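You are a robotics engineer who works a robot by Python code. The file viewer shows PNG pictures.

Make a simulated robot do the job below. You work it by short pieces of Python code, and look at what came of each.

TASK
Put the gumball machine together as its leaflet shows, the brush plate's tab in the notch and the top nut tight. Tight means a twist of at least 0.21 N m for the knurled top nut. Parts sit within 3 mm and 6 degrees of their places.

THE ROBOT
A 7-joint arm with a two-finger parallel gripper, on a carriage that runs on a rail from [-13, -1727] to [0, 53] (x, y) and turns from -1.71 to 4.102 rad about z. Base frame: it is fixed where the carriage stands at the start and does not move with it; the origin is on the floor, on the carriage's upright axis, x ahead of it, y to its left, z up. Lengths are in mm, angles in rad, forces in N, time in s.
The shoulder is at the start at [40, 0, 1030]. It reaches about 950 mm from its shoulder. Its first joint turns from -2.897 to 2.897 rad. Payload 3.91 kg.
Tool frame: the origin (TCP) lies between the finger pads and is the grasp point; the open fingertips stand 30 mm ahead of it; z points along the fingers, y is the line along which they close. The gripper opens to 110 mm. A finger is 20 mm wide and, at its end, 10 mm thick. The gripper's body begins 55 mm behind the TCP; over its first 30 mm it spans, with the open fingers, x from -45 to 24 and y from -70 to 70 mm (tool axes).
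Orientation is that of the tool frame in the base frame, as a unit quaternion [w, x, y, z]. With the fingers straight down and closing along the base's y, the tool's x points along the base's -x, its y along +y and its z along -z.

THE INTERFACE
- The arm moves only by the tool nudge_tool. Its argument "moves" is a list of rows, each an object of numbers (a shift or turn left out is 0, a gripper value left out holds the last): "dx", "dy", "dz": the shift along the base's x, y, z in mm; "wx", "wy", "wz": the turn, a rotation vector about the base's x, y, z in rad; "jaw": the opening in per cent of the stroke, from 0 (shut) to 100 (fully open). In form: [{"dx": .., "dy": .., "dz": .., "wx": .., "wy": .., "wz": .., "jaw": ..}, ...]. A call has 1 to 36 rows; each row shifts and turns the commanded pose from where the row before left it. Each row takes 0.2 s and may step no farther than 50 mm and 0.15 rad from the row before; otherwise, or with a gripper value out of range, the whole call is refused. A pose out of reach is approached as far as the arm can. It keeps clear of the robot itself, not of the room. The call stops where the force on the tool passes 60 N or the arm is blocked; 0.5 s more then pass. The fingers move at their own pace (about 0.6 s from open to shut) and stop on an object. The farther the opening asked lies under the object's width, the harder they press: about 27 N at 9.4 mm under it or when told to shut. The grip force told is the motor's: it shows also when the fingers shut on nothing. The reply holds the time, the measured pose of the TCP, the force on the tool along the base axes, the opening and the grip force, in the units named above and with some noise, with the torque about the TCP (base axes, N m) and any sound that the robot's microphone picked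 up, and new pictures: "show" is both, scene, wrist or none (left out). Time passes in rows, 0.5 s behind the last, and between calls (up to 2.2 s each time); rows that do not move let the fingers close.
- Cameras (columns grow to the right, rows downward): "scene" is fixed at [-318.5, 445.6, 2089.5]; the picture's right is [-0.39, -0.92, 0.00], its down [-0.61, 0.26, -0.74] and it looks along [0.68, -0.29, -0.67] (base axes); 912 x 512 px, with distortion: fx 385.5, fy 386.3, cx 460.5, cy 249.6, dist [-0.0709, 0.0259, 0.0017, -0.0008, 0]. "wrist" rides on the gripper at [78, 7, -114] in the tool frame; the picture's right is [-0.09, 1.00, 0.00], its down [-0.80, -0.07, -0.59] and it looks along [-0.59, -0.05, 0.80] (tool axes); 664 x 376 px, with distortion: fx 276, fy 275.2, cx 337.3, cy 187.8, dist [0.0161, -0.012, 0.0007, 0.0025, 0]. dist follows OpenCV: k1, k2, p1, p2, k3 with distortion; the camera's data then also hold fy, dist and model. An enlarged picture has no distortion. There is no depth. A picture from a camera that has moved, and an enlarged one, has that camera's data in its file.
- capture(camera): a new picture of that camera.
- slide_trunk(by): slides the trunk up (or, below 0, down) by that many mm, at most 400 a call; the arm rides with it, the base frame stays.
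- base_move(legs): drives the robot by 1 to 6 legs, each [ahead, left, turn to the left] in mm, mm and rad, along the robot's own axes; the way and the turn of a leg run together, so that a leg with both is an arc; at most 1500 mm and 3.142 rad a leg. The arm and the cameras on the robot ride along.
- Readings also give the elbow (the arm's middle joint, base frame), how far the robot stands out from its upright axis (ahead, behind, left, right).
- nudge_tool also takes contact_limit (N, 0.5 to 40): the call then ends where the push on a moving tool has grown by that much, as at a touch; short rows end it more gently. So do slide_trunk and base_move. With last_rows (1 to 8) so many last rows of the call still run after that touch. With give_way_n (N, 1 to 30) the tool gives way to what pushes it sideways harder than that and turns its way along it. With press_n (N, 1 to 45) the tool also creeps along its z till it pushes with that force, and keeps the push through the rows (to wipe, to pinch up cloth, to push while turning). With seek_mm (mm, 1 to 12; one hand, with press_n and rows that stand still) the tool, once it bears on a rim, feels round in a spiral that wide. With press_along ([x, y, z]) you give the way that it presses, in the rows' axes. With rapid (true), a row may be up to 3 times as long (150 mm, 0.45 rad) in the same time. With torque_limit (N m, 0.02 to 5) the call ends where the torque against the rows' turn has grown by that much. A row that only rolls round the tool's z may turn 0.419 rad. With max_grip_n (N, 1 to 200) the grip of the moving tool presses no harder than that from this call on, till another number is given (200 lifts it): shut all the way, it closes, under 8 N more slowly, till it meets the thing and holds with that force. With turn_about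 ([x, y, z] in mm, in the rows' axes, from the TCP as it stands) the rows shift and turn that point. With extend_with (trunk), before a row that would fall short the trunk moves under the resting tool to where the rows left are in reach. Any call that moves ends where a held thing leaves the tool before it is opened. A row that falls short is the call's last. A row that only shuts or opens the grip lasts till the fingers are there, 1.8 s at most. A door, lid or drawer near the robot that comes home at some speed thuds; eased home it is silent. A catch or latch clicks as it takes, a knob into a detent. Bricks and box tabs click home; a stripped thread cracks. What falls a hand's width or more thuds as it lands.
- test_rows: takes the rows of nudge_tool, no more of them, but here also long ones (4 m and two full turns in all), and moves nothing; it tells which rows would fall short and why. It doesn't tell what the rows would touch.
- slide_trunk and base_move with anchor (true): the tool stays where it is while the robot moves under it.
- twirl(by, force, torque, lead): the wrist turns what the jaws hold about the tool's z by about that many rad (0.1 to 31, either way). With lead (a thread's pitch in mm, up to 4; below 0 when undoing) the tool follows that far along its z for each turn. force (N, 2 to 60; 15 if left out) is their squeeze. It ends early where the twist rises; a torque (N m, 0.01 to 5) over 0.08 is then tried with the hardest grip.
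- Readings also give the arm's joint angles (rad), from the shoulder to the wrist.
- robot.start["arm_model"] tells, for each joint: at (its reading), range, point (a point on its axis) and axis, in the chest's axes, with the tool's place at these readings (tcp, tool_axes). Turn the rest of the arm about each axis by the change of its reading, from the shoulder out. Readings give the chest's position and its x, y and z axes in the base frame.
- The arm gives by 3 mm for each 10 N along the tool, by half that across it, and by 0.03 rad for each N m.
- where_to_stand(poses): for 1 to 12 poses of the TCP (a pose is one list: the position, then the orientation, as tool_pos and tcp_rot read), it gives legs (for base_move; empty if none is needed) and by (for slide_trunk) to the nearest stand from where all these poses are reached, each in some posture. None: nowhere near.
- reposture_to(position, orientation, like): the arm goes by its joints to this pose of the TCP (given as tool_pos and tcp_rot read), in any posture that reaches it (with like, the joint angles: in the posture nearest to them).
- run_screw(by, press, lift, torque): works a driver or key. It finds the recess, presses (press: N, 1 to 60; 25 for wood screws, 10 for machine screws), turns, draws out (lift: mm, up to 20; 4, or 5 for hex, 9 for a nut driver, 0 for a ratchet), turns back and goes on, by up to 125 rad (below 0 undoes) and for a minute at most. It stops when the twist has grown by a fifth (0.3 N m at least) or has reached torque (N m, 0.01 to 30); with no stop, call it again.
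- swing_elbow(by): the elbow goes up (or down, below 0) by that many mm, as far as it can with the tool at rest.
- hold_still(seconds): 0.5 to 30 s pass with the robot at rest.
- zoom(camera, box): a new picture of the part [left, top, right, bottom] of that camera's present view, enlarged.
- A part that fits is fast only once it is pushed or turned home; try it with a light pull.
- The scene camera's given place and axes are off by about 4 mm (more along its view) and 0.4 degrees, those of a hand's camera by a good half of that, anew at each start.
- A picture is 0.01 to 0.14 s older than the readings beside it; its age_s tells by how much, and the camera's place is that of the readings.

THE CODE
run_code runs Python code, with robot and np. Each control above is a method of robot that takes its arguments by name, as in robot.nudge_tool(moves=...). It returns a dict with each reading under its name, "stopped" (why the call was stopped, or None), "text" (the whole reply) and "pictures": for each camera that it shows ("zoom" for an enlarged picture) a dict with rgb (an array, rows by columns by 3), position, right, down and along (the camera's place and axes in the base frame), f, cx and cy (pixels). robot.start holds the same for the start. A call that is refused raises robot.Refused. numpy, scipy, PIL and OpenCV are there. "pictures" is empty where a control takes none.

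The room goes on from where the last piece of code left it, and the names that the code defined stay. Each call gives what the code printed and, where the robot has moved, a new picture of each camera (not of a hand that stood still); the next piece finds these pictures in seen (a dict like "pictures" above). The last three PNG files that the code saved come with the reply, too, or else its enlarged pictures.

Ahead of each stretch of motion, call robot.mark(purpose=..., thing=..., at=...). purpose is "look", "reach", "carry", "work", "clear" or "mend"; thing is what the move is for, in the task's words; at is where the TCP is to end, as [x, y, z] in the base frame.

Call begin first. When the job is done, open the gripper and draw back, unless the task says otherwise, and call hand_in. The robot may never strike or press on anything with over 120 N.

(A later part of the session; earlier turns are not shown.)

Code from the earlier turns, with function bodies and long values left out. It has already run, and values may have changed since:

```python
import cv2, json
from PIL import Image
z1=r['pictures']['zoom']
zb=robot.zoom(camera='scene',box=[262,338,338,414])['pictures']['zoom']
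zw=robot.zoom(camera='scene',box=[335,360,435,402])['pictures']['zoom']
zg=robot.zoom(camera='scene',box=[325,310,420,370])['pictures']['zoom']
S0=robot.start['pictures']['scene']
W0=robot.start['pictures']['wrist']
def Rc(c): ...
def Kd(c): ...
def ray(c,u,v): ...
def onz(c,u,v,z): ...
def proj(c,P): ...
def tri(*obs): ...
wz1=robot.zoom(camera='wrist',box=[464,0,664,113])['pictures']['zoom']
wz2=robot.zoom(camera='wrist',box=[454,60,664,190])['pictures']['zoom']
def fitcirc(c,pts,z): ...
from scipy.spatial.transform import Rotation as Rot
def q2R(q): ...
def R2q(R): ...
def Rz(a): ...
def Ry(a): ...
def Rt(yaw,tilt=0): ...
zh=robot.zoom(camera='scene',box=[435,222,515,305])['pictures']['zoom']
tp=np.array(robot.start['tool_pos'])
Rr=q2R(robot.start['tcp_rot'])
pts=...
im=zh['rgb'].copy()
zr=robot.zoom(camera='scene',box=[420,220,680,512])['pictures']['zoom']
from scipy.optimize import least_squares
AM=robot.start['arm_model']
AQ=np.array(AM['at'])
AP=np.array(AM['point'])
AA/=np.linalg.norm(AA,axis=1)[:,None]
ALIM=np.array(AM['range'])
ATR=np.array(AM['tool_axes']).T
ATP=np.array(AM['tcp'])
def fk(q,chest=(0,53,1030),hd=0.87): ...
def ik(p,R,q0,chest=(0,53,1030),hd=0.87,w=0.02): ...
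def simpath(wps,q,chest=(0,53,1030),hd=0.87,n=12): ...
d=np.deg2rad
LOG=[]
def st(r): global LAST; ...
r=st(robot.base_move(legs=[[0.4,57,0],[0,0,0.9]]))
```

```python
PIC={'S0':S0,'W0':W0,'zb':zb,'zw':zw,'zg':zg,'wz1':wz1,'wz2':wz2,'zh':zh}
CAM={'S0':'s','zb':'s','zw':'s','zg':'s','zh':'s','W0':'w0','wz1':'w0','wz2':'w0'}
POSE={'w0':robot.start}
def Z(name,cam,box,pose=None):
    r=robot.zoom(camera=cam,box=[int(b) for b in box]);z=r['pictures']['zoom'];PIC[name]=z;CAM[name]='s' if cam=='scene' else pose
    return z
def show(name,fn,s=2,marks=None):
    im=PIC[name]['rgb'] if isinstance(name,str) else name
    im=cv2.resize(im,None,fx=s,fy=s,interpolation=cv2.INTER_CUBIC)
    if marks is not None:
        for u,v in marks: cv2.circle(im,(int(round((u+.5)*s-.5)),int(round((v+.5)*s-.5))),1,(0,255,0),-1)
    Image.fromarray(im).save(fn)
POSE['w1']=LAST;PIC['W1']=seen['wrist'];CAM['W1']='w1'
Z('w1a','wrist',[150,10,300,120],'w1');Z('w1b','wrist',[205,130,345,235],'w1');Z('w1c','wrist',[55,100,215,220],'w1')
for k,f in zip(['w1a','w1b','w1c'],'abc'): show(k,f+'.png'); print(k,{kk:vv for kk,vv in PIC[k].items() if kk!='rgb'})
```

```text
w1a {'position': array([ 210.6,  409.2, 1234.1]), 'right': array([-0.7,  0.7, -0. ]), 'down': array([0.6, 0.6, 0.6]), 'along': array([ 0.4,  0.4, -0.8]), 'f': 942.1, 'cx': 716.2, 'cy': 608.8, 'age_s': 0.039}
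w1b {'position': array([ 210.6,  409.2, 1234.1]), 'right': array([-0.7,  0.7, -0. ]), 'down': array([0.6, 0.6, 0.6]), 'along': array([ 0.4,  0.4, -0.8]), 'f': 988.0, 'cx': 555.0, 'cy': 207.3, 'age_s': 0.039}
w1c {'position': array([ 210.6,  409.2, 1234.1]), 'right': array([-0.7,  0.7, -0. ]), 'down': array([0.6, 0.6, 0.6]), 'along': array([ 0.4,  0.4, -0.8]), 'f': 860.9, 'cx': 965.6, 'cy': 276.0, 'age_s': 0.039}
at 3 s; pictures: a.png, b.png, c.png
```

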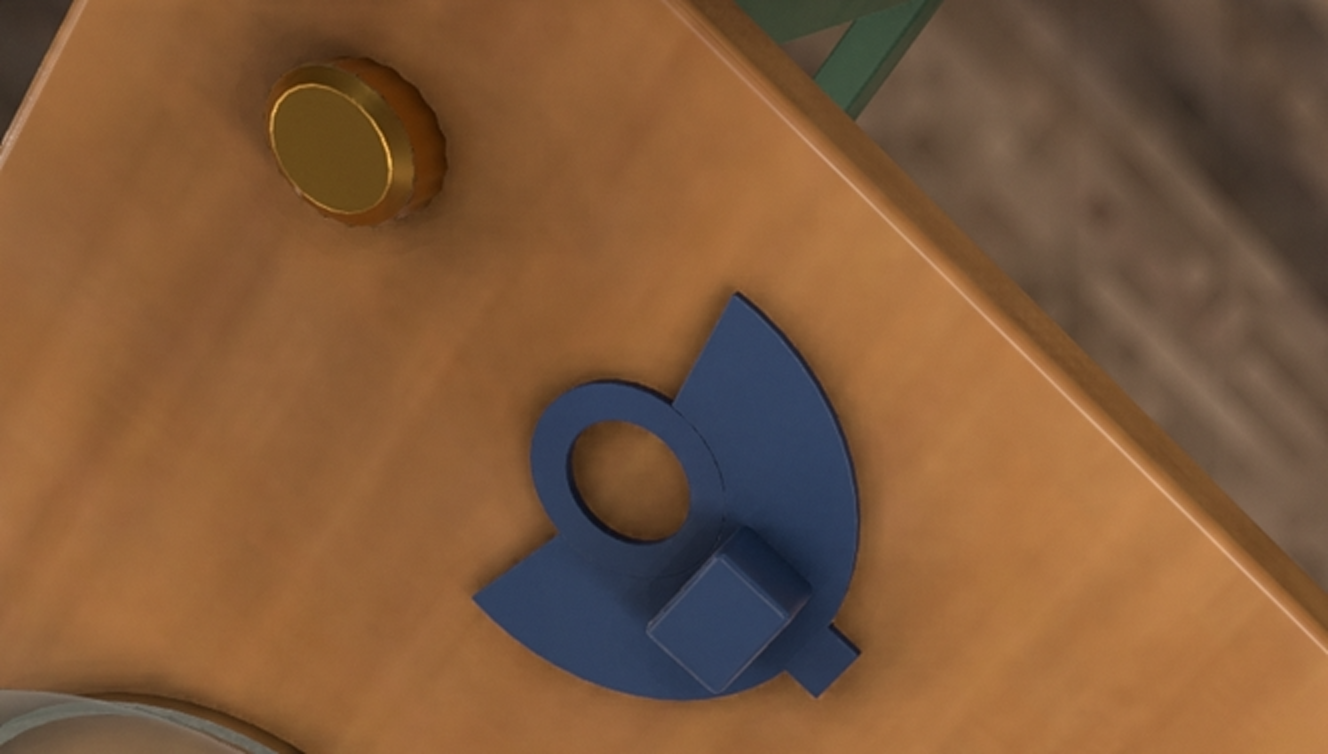

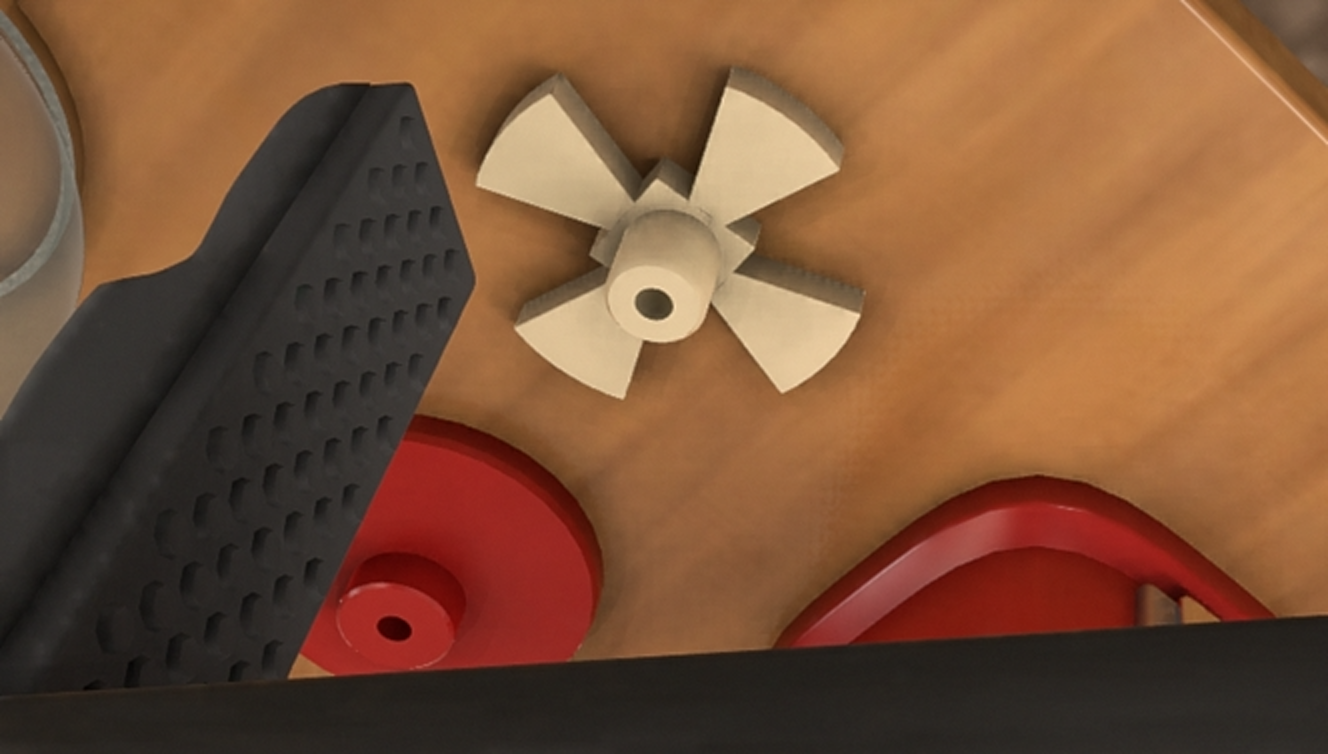

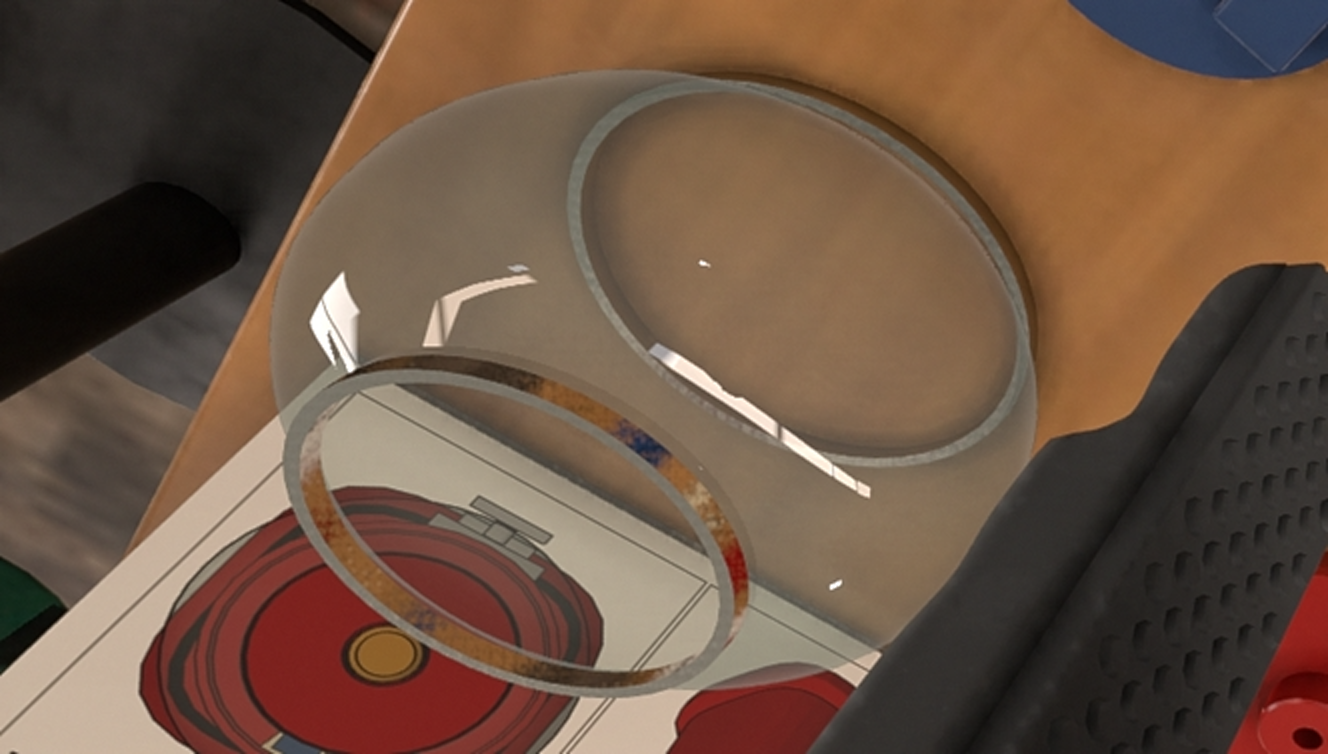

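```python
def cur(r=None):
    r=r or LAST
    q=np.array(r['tcp_rot'],float);return np.array(r['tool_pos'],float),q2R(q/np.linalg.norm(q))
def mkrows(wps,start=None,vmax=40,wmax=0.12,ease=True,blend=0):
    """wps: list of (p,R,jaw or None); one flowing path through them, corners rounded by blend mm"""
    p0,R0_=start or cur()
    P=[np.array(p0,float)]+[np.array(w[0],float) for w in wps];RR=[R0_]+[w[1] for w in wps]
    J=[None]+[w[2] if len(w)>2 else None for w in wps]
    L=[max(np.linalg.norm(P[i+1]-P[i])/vmax,Rot.from_matrix(RR[i+1]@RR[i].T).magnitude()/wmax,1e-6) for i in range(len(wps))]
    cum=np.r_[0,np.cumsum(L)];tot=cum[-1]
    if ease and tot>1.5:
        n=int(np.ceil(tot+1.0));v=np.ones(n);v[0]=0.6;v[-1]=0.35
        if n>3: v[-2]=0.8
        while v.sum()<tot: v=np.insert(v,1,1.0)
    else: v=np.ones(int(np.ceil(tot)))
    s=np.cumsum(v)/v.sum()*tot
    def at(x):
        x=min(max(x,0),tot);i=min(np.searchsorted(cum,x,side='right')-1,len(L)-1);f=(x-cum[i])/L[i]
        return P[i]+(P[i+1]-P[i])*f,Rot.from_rotvec(Rot.from_matrix(RR[i+1]@RR[i].T).as_rotvec()*f).as_matrix()@RR[i],i
    rows=[];pp,Rp=P[0],RR[0]
    for x in s:
        p,R,i=at(x)
        if blend:
            h=min(blend/vmax,x,tot-x)
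            if h>1e-3: p=np.mean([at(x+k*h)[0] for k in np.linspace(-1,1,9)],axis=0)
        dp=p-pp;w=Rot.from_matrix(R@Rp.T).as_rotvec()
        row=dict(dx=float(dp[0]),dy=float(dp[1]),dz=float(dp[2]),wx=float(w[0]),wy=float(w[1]),wz=float(w[2]))
        if J[i+1] is not None: row['jaw']=float(J[i+1]/110*100)
        rows.append(row);pp,Rp=p,R
    return rows
def go(wps,start=None,vmax=40,wmax=0.12,ease=True,blend=0,**kw):
    global CMD
    rows=mkrows(wps,start,vmax,wmax,ease,blend);print(len(rows),'rows')
    r=st(robot.nudge_tool(moves=rows,**kw));CMD=(np.array(wps[-1][0],float),wps[-1][1])
    p,R=cur();print('   off',np.round(p-CMD[0],1),'rot',np.round(Rot.from_matrix(R@CMD[1].T).as_rotvec()*1000,1),'mrad')
    return r
RW=Rt(d(48),d(45))
print(robot.test_rows(moves=mkrows([([400,545,1080],RW),([445,480,890],RW),([475,511,838],RW),([475,511,1100],RW),([538,694,1110],RW),([538,694,930],RW)],vmax=150,wmax=.5))['text'])
r=go([([400,545,1080],RW)])
```

```text
every row is in reach
8 rows
t 5.3 pos [399.4, 544.2, 1081.3] q [0.35, -0.374, 0.845, 0.156] F [-0.8, 0.2, 0.5] T [-0.02, 0.02, 0.02] w 109.7 gf 0.1 stop None
   J [0.012, 0.229, 0.045, 1.922, -0.274, 0.215, 0.314] chest [0.6, 57.4, 1030.0] elbow [103.4, 179.8, 1390.8]
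   off [-0.6 -0.8  1.3] rot [ 1.8  0.8 -3.6] mrad
at 5 s; pictures: scene, wrist
```

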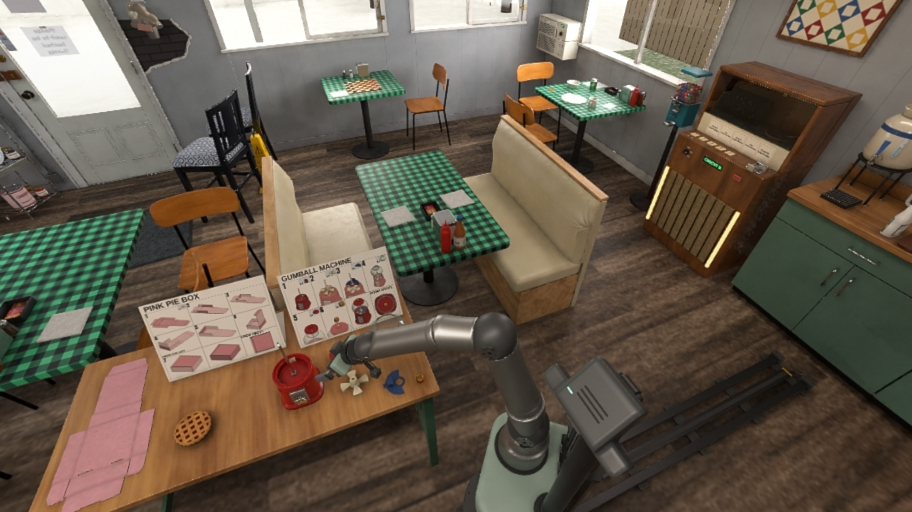

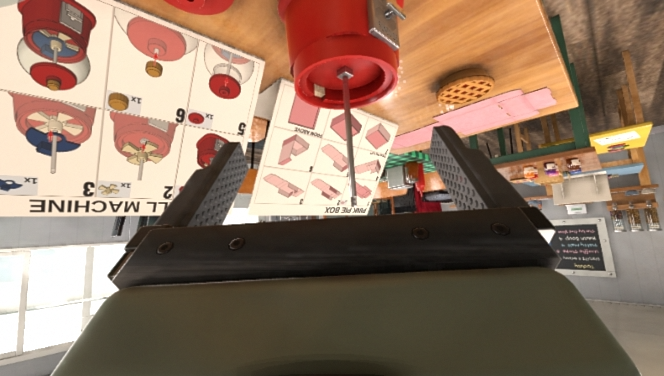

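```python
POSE['w2']=LAST;PIC['W2']=seen['wrist'];CAM['W2']='w2'
Z('w2a','wrist',[285,45,410,115],'w2');Z('w2b','wrist',[300,150,410,213],'w2');Z('w2c','wrist',[0,20,270,215],'w2')
for k,f in zip(['w2a','w2b','w2c'],'abc'): show(k,f+'.png')
```

```text
at 5 s; pictures: a.png, b.png, c.png
```

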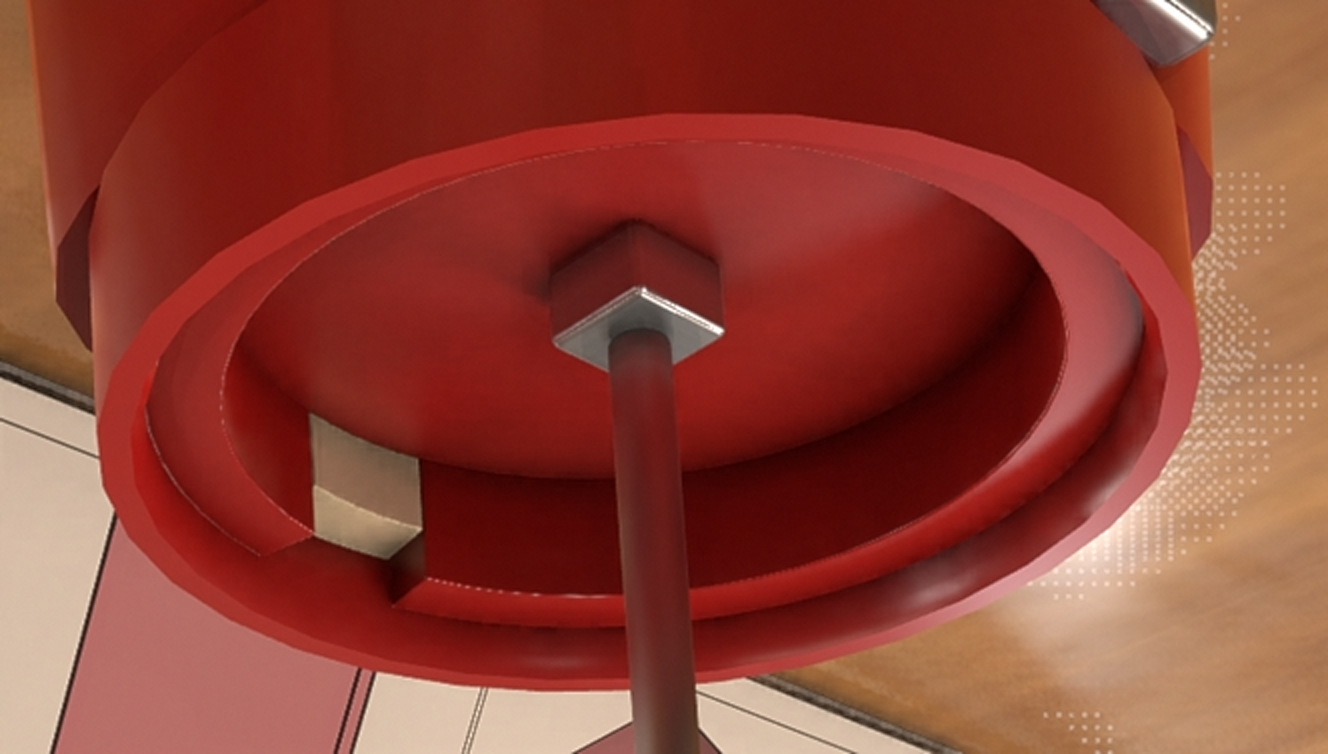

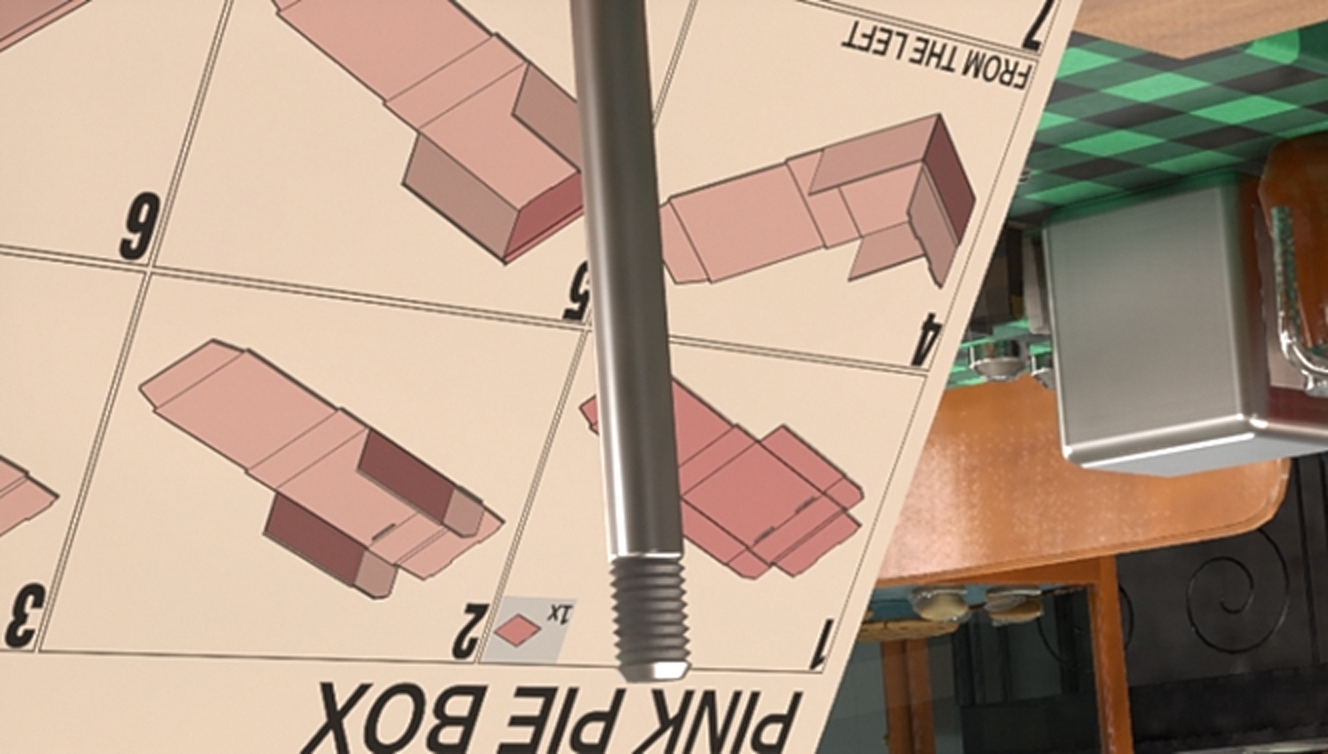

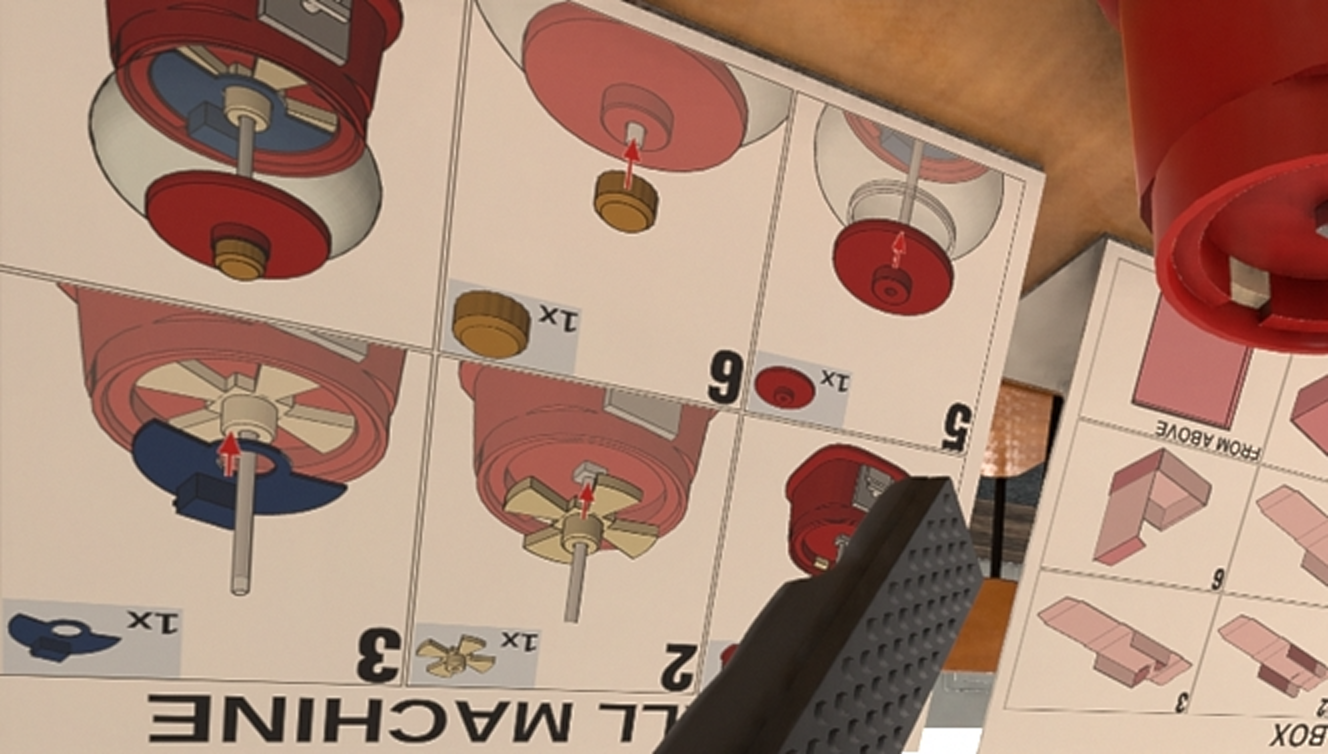

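```python
Z('w2f','wrist',[200,110,480,200],'w2')
Z('w2l','wrist',[195,125,306,188],'w2');Z('w2r','wrist',[400,112,511,175],'w2')
Z('s2g','scene',[300,330,400,400])
Z('w2p','wrist',[250,75,410,220],'w2');Z('w2q','wrist',[90,0,270,110],'w2');Z('w2s','wrist',[0,90,200,220],'w2');Z('w2t','wrist',[420,40,600,150],'w2')
Z('sP','scene',[135,275,295,385]);Z('sPie','scene',[40,355,240,505])
for k,f in zip(['w2l','w2r','s2g'],'abc'): show(k,f+'.png',s=2 if k[0]=='w' else 1.5)
```

```text
at 5 s; pictures: a.png, b.png, c.png
```

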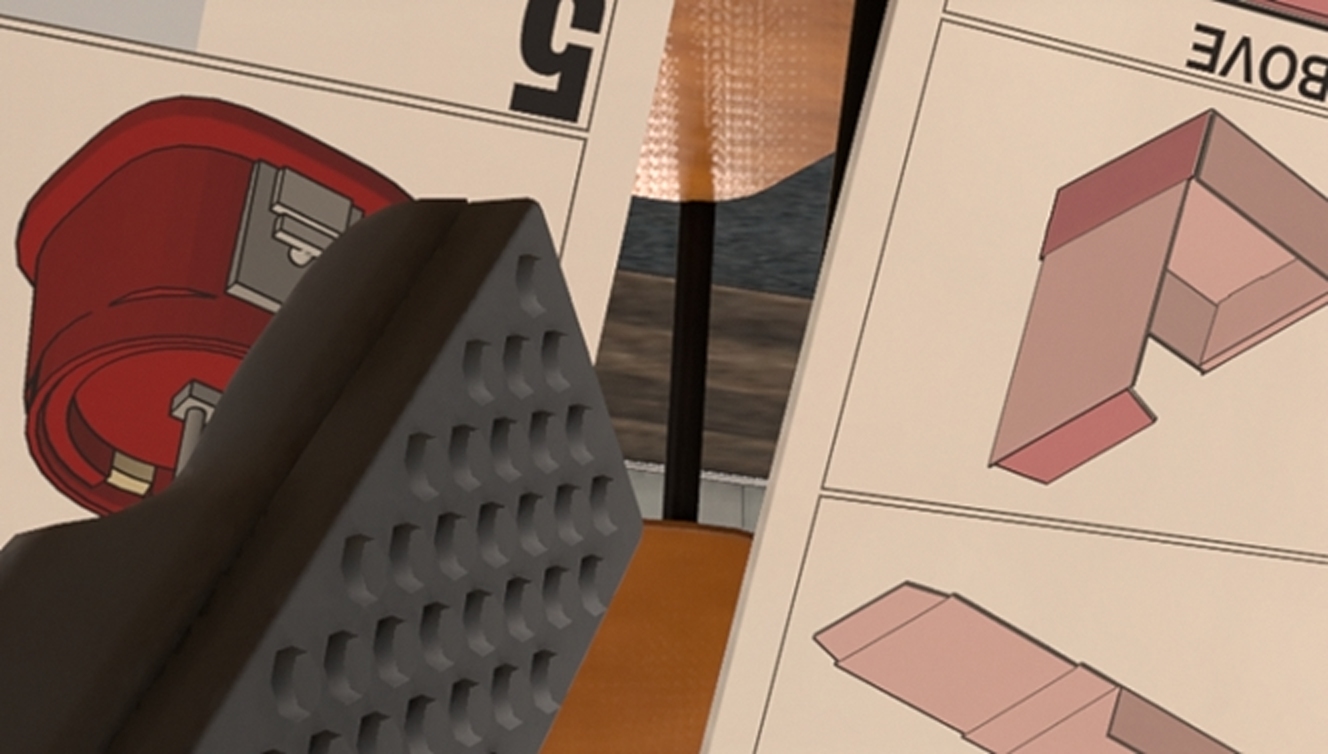

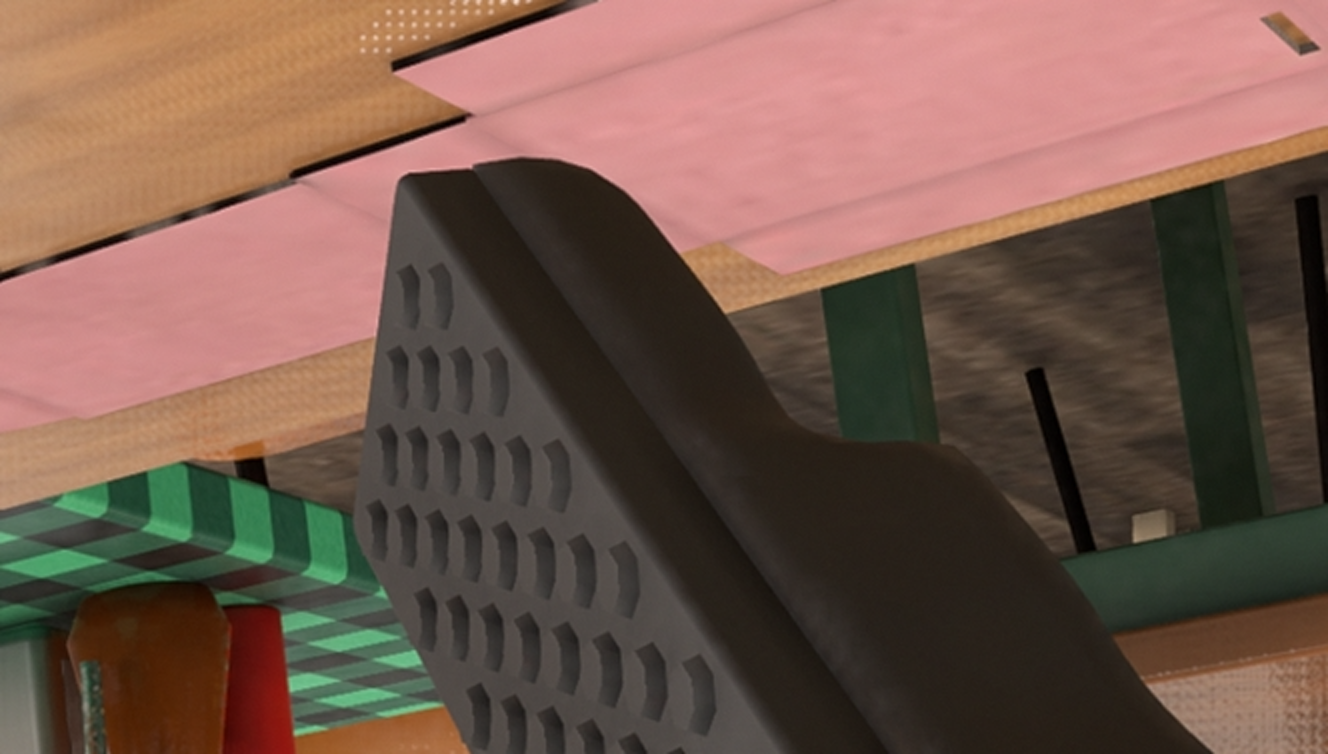

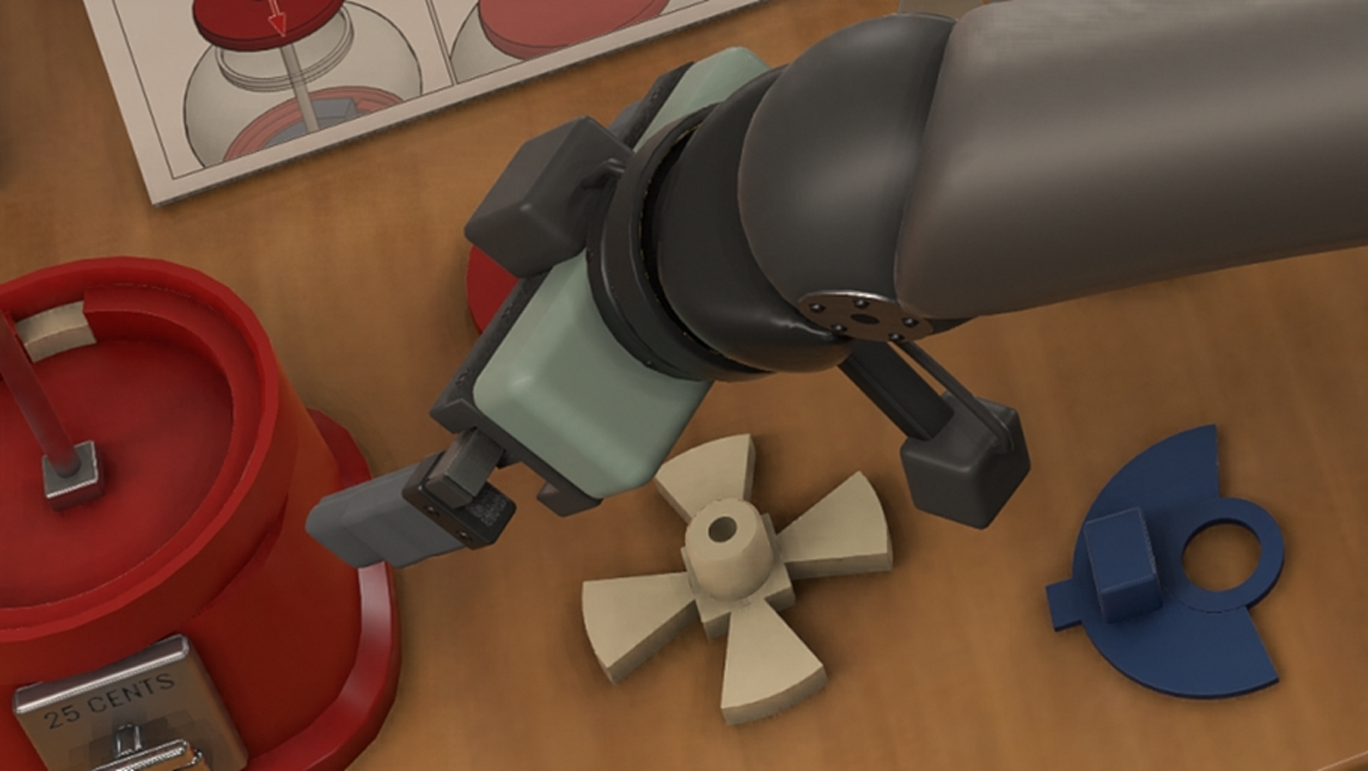

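```python
def h(u,v,s=2): return ((u+.5)/s-.5,(v+.5)/s-.5)
OBS={
'C1':[('w1a',h(737,293)),('zw',(636,362)),('s2g',h(1278,678,1.5))],
'C2':[('w1a',h(473,598)),('zw',(583,149)),('wz1',(302,72)),('s2g',h(1215,425,1.5))],
'T1':[('w1a',h(859,654)),('zw',(447,317))],
'T2':[('w1a',h(817,697)),('zw',(440,284))],
'nut':[('w1a',h(331,148)),('zw',(774,217))],
'whole':[('w1b',h(653,303.5)),('zw',(168.5,236)),('s2g',h(722,529,1.5))],
'lhole':[('w1b',h(394.5,627.5)),('zg',(195,339)),('wz2',(604,175)),('zb',(738,77))],
'v1':[('w1b',h(477,185)),('zw',(285,187)),('wz1',(588,117)),('s2g',h(859,472,1.5))],
'v2':[('w1b',h(553,88)),('zw',(310,256)),('wz1',(632,21))],
'v3':[('w1b',h(729,84)),('zw',(254,352)),('s2g',h(822,664,1.5))],
'v4':[('w1b',h(840,168)),('zw',(168,387)),('s2g',h(722,709,1.5))],
'v5':[('w1b',h(861,313)),('zw',(73,351)),('s2g',h(606,667,1.5))],
'v6':[('w1b',h(783,393)),('zw',(52,281)),('s2g',h(583,581,1.5))],
'v7':[('w1b',h(623,399)),('zw',(110,188))],
'v8':[('w1b',h(515,328)),('zw',(192,156)),('s2g',h(750,434,1.5))],
'sq1':[('w2a',h(642,287)),('s2g',h(96,480,1.5))],
'sq2':[('w2a',h(724,331)),('s2g',h(46,498,1.5))],
'sq3':[('w2a',h(553,341)),('s2g',h(93,441,1.5))],
'rod':[('w2b',h(655,679)),('zb',(312,38))],
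'lc':[('w2c',h(1025,182)),('s2g',h(173,179,1.5))],
}
FING=[('w2l',h(536,196),(1,-1)),('w2l',h(645,531),(-1,-1)),('w2r',h(400,172),(1,1)),('w2r',h(355,533),(-1,1))]
CAL={'s':np.zeros(6),'w':np.zeros(6)};PN={}
def cc(name,cal=None,pn=None):
    cal=cal or CAL;pn=PN if pn is None else pn
    c=dict(PIC[name]);k=CAM[name];x=cal['s' if k=='s' else 'w']
    R=Rc(c);U,_,V=np.linalg.svd(R);R=U@V
    p=np.array(c['position'],float)+R.T@x[:3];R=Rot.from_rotvec(x[3:]/1000).as_matrix()@R
    if k in pn: p=p+pn[k][:3];R=R@Rot.from_rotvec(pn[k][3:]/1000).as_matrix().T
    c['position']=p;c['right'],c['down'],c['along']=R;return c
def fproj(c,P):
    q=(np.atleast_2d(P)-c['position'])@Rc(c).T;x=q[:,0]/q[:,2];y=q[:,1]/q[:,2]
    if 'dist' in c:
        k1,k2,p1,p2,k3=c['dist'];r2=x*x+y*y;f=1+k1*r2+k2*r2*r2
        x,y=x*f+2*p1*x*y+p2*(r2+2*x*x),y*f+p1*(r2+2*y*y)+2*p2*x*y
    return np.c_[c['f']*x+c['cx'],c.get('fy',c['f'])*y+c['cy']]
# nominal camera in the tool frame, from all readings
def camtool(name):
    p,R=cur(POSE[CAM[name]]);c=PIC[name];return R.T@(c['position']-p),Rc(c)@R
CT=[camtool(n) for n in ('W0','W1','W2')]
np.set_printoptions(precision=4);print([c[0] for c in CT]);print([c[1] for c in CT]);np.set_printoptions(precision=1)
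CTp=np.mean([c[0] for c in CT],0);CTR=Rot.from_matrix([c[1] for c in CT]).mean().as_matrix()
def ctool(name,cal=None):
    cal=cal or CAL;x=cal['w'];c=dict(PIC[name]);c['position']=CTp+CTR.T@x[:3]
    c['right'],c['down'],c['along']=Rot.from_rotvec(x[3:]/1000).as_matrix()@CTR;return c
for n,uv,s in FING:
    o,w=ray(ctool(n),*uv);print(n,o+w*(s[1]*55-o[1])/w[1],o+w*(30-o[2])/w[2])
def BA(OBS,verbose=True,fing=True):
    global CAL,PN,PTS
    names=list(OBS);poses=sorted({CAM[n] for o in OBS.values() for n,*_ in o}-{'s'})
    P0=np.array([tri(*[(cc(o[0]),*o[1]) for o in OBS[k]])[0] for k in names])
    bypic={}
    for i,k in enumerate(names):
        for o in OBS[k]: bypic.setdefault(o[0],[]).append((i,o[1],o[2] if len(o)>2 else 0.7))
    def un(x):
        return {'s':x[:6],'w':x[6:12]},{k:x[15+6*i:21+6*i] for i,k in enumerate(poses)},x[15+6*len(poses):].reshape(-1,3)
    def f(x):
        cal,pn,P=un(x);r=[x[:3]/5,x[3:6]/7,x[6:9]/2.5,x[9:12]/4,[(x[12]-10)/1.0,(x[13]-30)/1.0,(x[14]-55)/0.3]]
        for k in poses: r+=[pn[k][:3]/0.3,pn[k][3:]/0.8]
        for n,l in bypic.items():
            r.append(((fproj(cc(n,cal,pn),P[[a[0] for a in l]])-np.array([a[1] for a in l]))/np.array([a[2] for a in l])[:,None]).ravel())
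        if fing:
          for n,uv,s in FING: r.append((fproj(ctool(n,cal),np.array([s[0]*x[12],s[1]*x[14],x[13]]))[0]-uv)/2.5)
        return np.concatenate(r)
    x0=np.r_[CAL['s'],CAL['w'],10,30,55,np.zeros(6*len(poses)),P0.ravel()]
    s=least_squares(f,x0,loss='soft_l1',f_scale=2);CAL,PN,P=un(s.x);PTS=dict(zip(names,P))
    sd=np.sqrt(np.diag(np.linalg.inv(s.jac.T@s.jac)))
    print('rms',np.sqrt(np.mean(s.fun**2)),'CAL',CAL,'sd',sd[:12],'finger',s.x[12:15],'PN',PN)
    if verbose:
        for i,k in enumerate(names):
            if k[0]!='_': print(k,PTS[k],sd[15+6*len(poses)+3*i:][:3],[np.round(fproj(cc(o[0]),PTS[k])[0]-o[1],1).tolist() for o in OBS[k]])
BA(OBS)
```

```text
[array([  77.5   ,    5.9286, -114.2884]), array([  77.2246,    7.3875, -114.8479]), array([  76.681 ,    8.0976, -115.5621])]
[array([[-0.0874,  0.9962,  0.001 ],
       [-0.8004, -0.0697, -0.5953],
       [-0.593 , -0.0527,  0.8034]]), array([[-0.0879,  0.9961, -0.0015],
       [-0.8005, -0.0715, -0.5951],
       [-0.5929, -0.0513,  0.8036]]), array([[-0.0876,  0.9961, -0.0011],
       [-0.802 , -0.0712, -0.593 ],
       [-0.5909, -0.0511,  0.8051]])]
w2l [  9.6 -55.   28.5] [  8.9 -55.7  30. ]
w2l [ -9.5 -55.   28.3] [-10.5 -55.7  30. ]
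w2r [ 8.  55.  30.8] [ 8.4 54.7 30. ]
w2r [-11.5  55.   30.8] [-11.1  54.7  30. ]
rms 0.6693168767379718 CAL {'s': array([ 1.1,  2. , -5.7,  1.9, -2.7,  3.3]), 'w': array([ 0.2, -1.2, -0.4,  2.1, -1.7,  1.9])} sd [4.  3.1 3.9 2.  2.8 2.1 0.4 0.8 0.9 3.1 2.3 1. ] finger [ 9.7 29.8 55. ] PN {'w0': array([ 0. ,  0.1,  0. , -0. , -0.1,  0.3]), 'w1': array([-0. , -0. , -0. ,  0.1,  0.2, -0.3]), 'w2': array([ 0. , -0. ,  0. , -0. ,  0. , -0.1])}
C1 [371.9 362.1 794.7] [1.6 1.1 3.5] [[-0.1, -0.0], [-0.2, -0.6], [0.1, 0.9]]
C2 [469.1 355.1 796.9] [1.3 1.1 1.7] [[0.7, -2.0], [0.2, -0.5], [0.8, 2.0], [0.3, 0.5]]
T1 [415.8 426.1 800.6] [2.6 1.2 4.8] [[0.1, 0.6], [0.5, 0.1]]
T2 [434.7 425.1 794.2] [3.2 1.2 5.7] [[-0.0, -0.1], [-0.0, -0.0]]
nut [399.1 294.1 813.8] [1.6 1.1 3.2] [[-0.1, 0.0], [-0.0, 0.1]]
whole [476.7 519.6 828.6] [2.  1.3 2.7] [[0.2, -0.2], [0.1, -0.4], [-0.2, 0.3]]
lhole [614.5 535.6 828.3] [1.7 1.3 1.6] [[-0.0, 0.4], [-0.2, 0.3], [-0.1, 0.1], [0.6, 0.0]]
v1 [493.6 473.1 807.1] [1.4 1.2 1.7] [[-0.0, -0.8], [-0.8, -0.1], [0.0, -0.1], [0.3, -0.4]]
v2 [459.3 470.6 807.2] [1.4 1.2 1.7] [[-1.1, 0.8], [-0.8, -0.0], [-0.5, -1.6]]
v3 [428.5 500.  806. ] [1.9 1.3 3.1] [[-0.1, 0.3], [-0.4, -0.9], [0.7, 2.0]]
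v4 [427.2 533.8 805.3] [1.7 1.4 2.6] [[-0.0, 0.0], [0.3, -0.2], [-0.4, 0.3]]
v5 [455.7 565.4 806.7] [1.8 1.5 2.6] [[-0.4, 0.7], [-0.4, 0.4], [1.0, 0.2]]
v6 [489.4 567.6 806.6] [1.8 1.5 2.5] [[0.1, -0.1], [0.0, -0.9], [-0.0, 1.0]]
v7 [520.7 538.6 807.3] [2.1 1.4 2.8] [[0.3, -0.2], [-0.0, -0.3]]
v8 [521.6 504.8 808.2] [2.3 1.3 3.1] [[0.3, -0.2], [0.1, -0.4], [-0.1, 0.1]]
sq1 [518.7 692.7 909.6] [1.5 1.7 1.2] [[-0.2, 0.1], [0.0, 0.5]]
sq2 [518.9 707.7 909.5] [1.5 1.8 1.2] [[0.2, -0.2], [-0.0, -0.6]]
sq3 [533.4 692.2 909.8] [1.5 1.7 1.2] [[0.1, -0.0], [0.0, -0.1]]
rod [ 525.9  699.1 1081.8] [1.4 1.6 0.9] [[-0.1, 0.0], [-0.0, 0.2]]
lc [702.  675.8 812.8] [2.5 1.7 2.3] [[-0.1, 0.1], [-0.0, 0.1]]
at 5 s; pictures: none, as the robot has not moved
```

```python
PIC['z1']=z1;CAM['z1']='s'
A1=tri((cc('w2c'),*h(437,353)),(cc('z1'),461,274));A2=tri((cc('w2c'),*h(742,412)),(cc('z1'),335,312));print(A1,A2)
def plane(a,b,c):
    ex=(b-a)/np.linalg.norm(b-a);n=np.cross(ex,c-a);n/=np.linalg.norm(n);return c,ex,np.cross(n,ex)
def warp(name,pl,rng,res=0.4):
    o,ex,ey=pl;X,Y=np.meshgrid(np.arange(rng[0],rng[1],res),np.arange(rng[2],rng[3],res))
    P=o+X[...,None]*ex+Y[...,None]*ey;uv=fproj(cc(name),P.reshape(-1,3)).reshape(X.shape+(2,)).astype(np.float32)
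    g=cv2.cvtColor(PIC[name]['rgb'],cv2.COLOR_RGB2GRAY).astype(np.float32)
    H,W=g.shape;m=(uv[...,0]>2)&(uv[...,0]<W-3)&(uv[...,1]>2)&(uv[...,1]<H-3)
    return cv2.remap(g,uv[...,0],uv[...,1],cv2.INTER_CUBIC),m,uv
def matchplane(tag,ref,others,pl,rng,hw=22,sr=14,thr=0.9,N=150):
    g,m,uv=warp(ref,pl,rng);g=cv2.GaussianBlur(g,(0,0),1.2);out={}
    me=cv2.erode(m.astype(np.uint8),np.ones((2*(hw+sr)+3,)*2,np.uint8),borderValue=0)
    cs=cv2.goodFeaturesToTrack(g,N,0.03,30,mask=me,blockSize=15)[:,0].astype(int)
    for n in others:
        g2,m2,uv2=warp(n,pl,rng);g2=cv2.GaussianBlur(g2,(0,0),1.2);k=0
        for i,(x,y) in enumerate(cs):
            if not m2[y-hw-sr:y+hw+sr+1,x-hw-sr:x+hw+sr+1].all(): continue
            c=cv2.matchTemplate(g2[y-hw-sr:y+hw+sr+1,x-hw-sr:x+hw+sr+1],g[y-hw:y+hw+1,x-hw:x+hw+1],cv2.TM_CCOEFF_NORMED)
            _,mx,_,(a,b)=cv2.minMaxLoc(c)
            if mx<thr or min(a,b)==0 or max(a,b)==2*sr: continue
            da=(c[b,a-1]-c[b,a+1])/(2*(c[b,a-1]-2*c[b,a]+c[b,a+1]));db=(c[b-1,a]-c[b+1,a])/(2*(c[b-1,a]-2*c[b,a]+c[b+1,a]))
            p=cv2.getRectSubPix(uv2[...,0].copy(),(1,1),(float(x+a+da-sr),float(y+b+db-sr)))[0,0],cv2.getRectSubPix(uv2[...,1].copy(),(1,1),(float(x+a+da-sr),float(y+b+db-sr)))[0,0]
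            out.setdefault(f'_{tag}{i}',[(ref,tuple(map(float,uv[y,x])),0.4)]).append((n,tuple(map(float,p)),0.4));k+=1
        print(n,k)
    return out
PLG=plane(A2[0],A1[0],PTS['lc'])
rng=(-20,430,-260,20)
ims=[warp(n,PLG,rng,0.8)[0] for n in ('z1','w2c','W0','w1c')]
Image.fromarray(np.clip(np.vstack([np.hstack(ims[:2]),np.hstack(ims[2:])]),0,255).astype(np.uint8)).save('a.png')
show('sP','b.png',1.5);show('w2p','c.png',2)
```

```text
(array([771.5, 475.3, 925.5]), [2.61, 2.61]) (array([771.9, 578.2, 924.4]), [0.14, 0.14])
at 5 s; pictures: a.png, b.png, c.png
```

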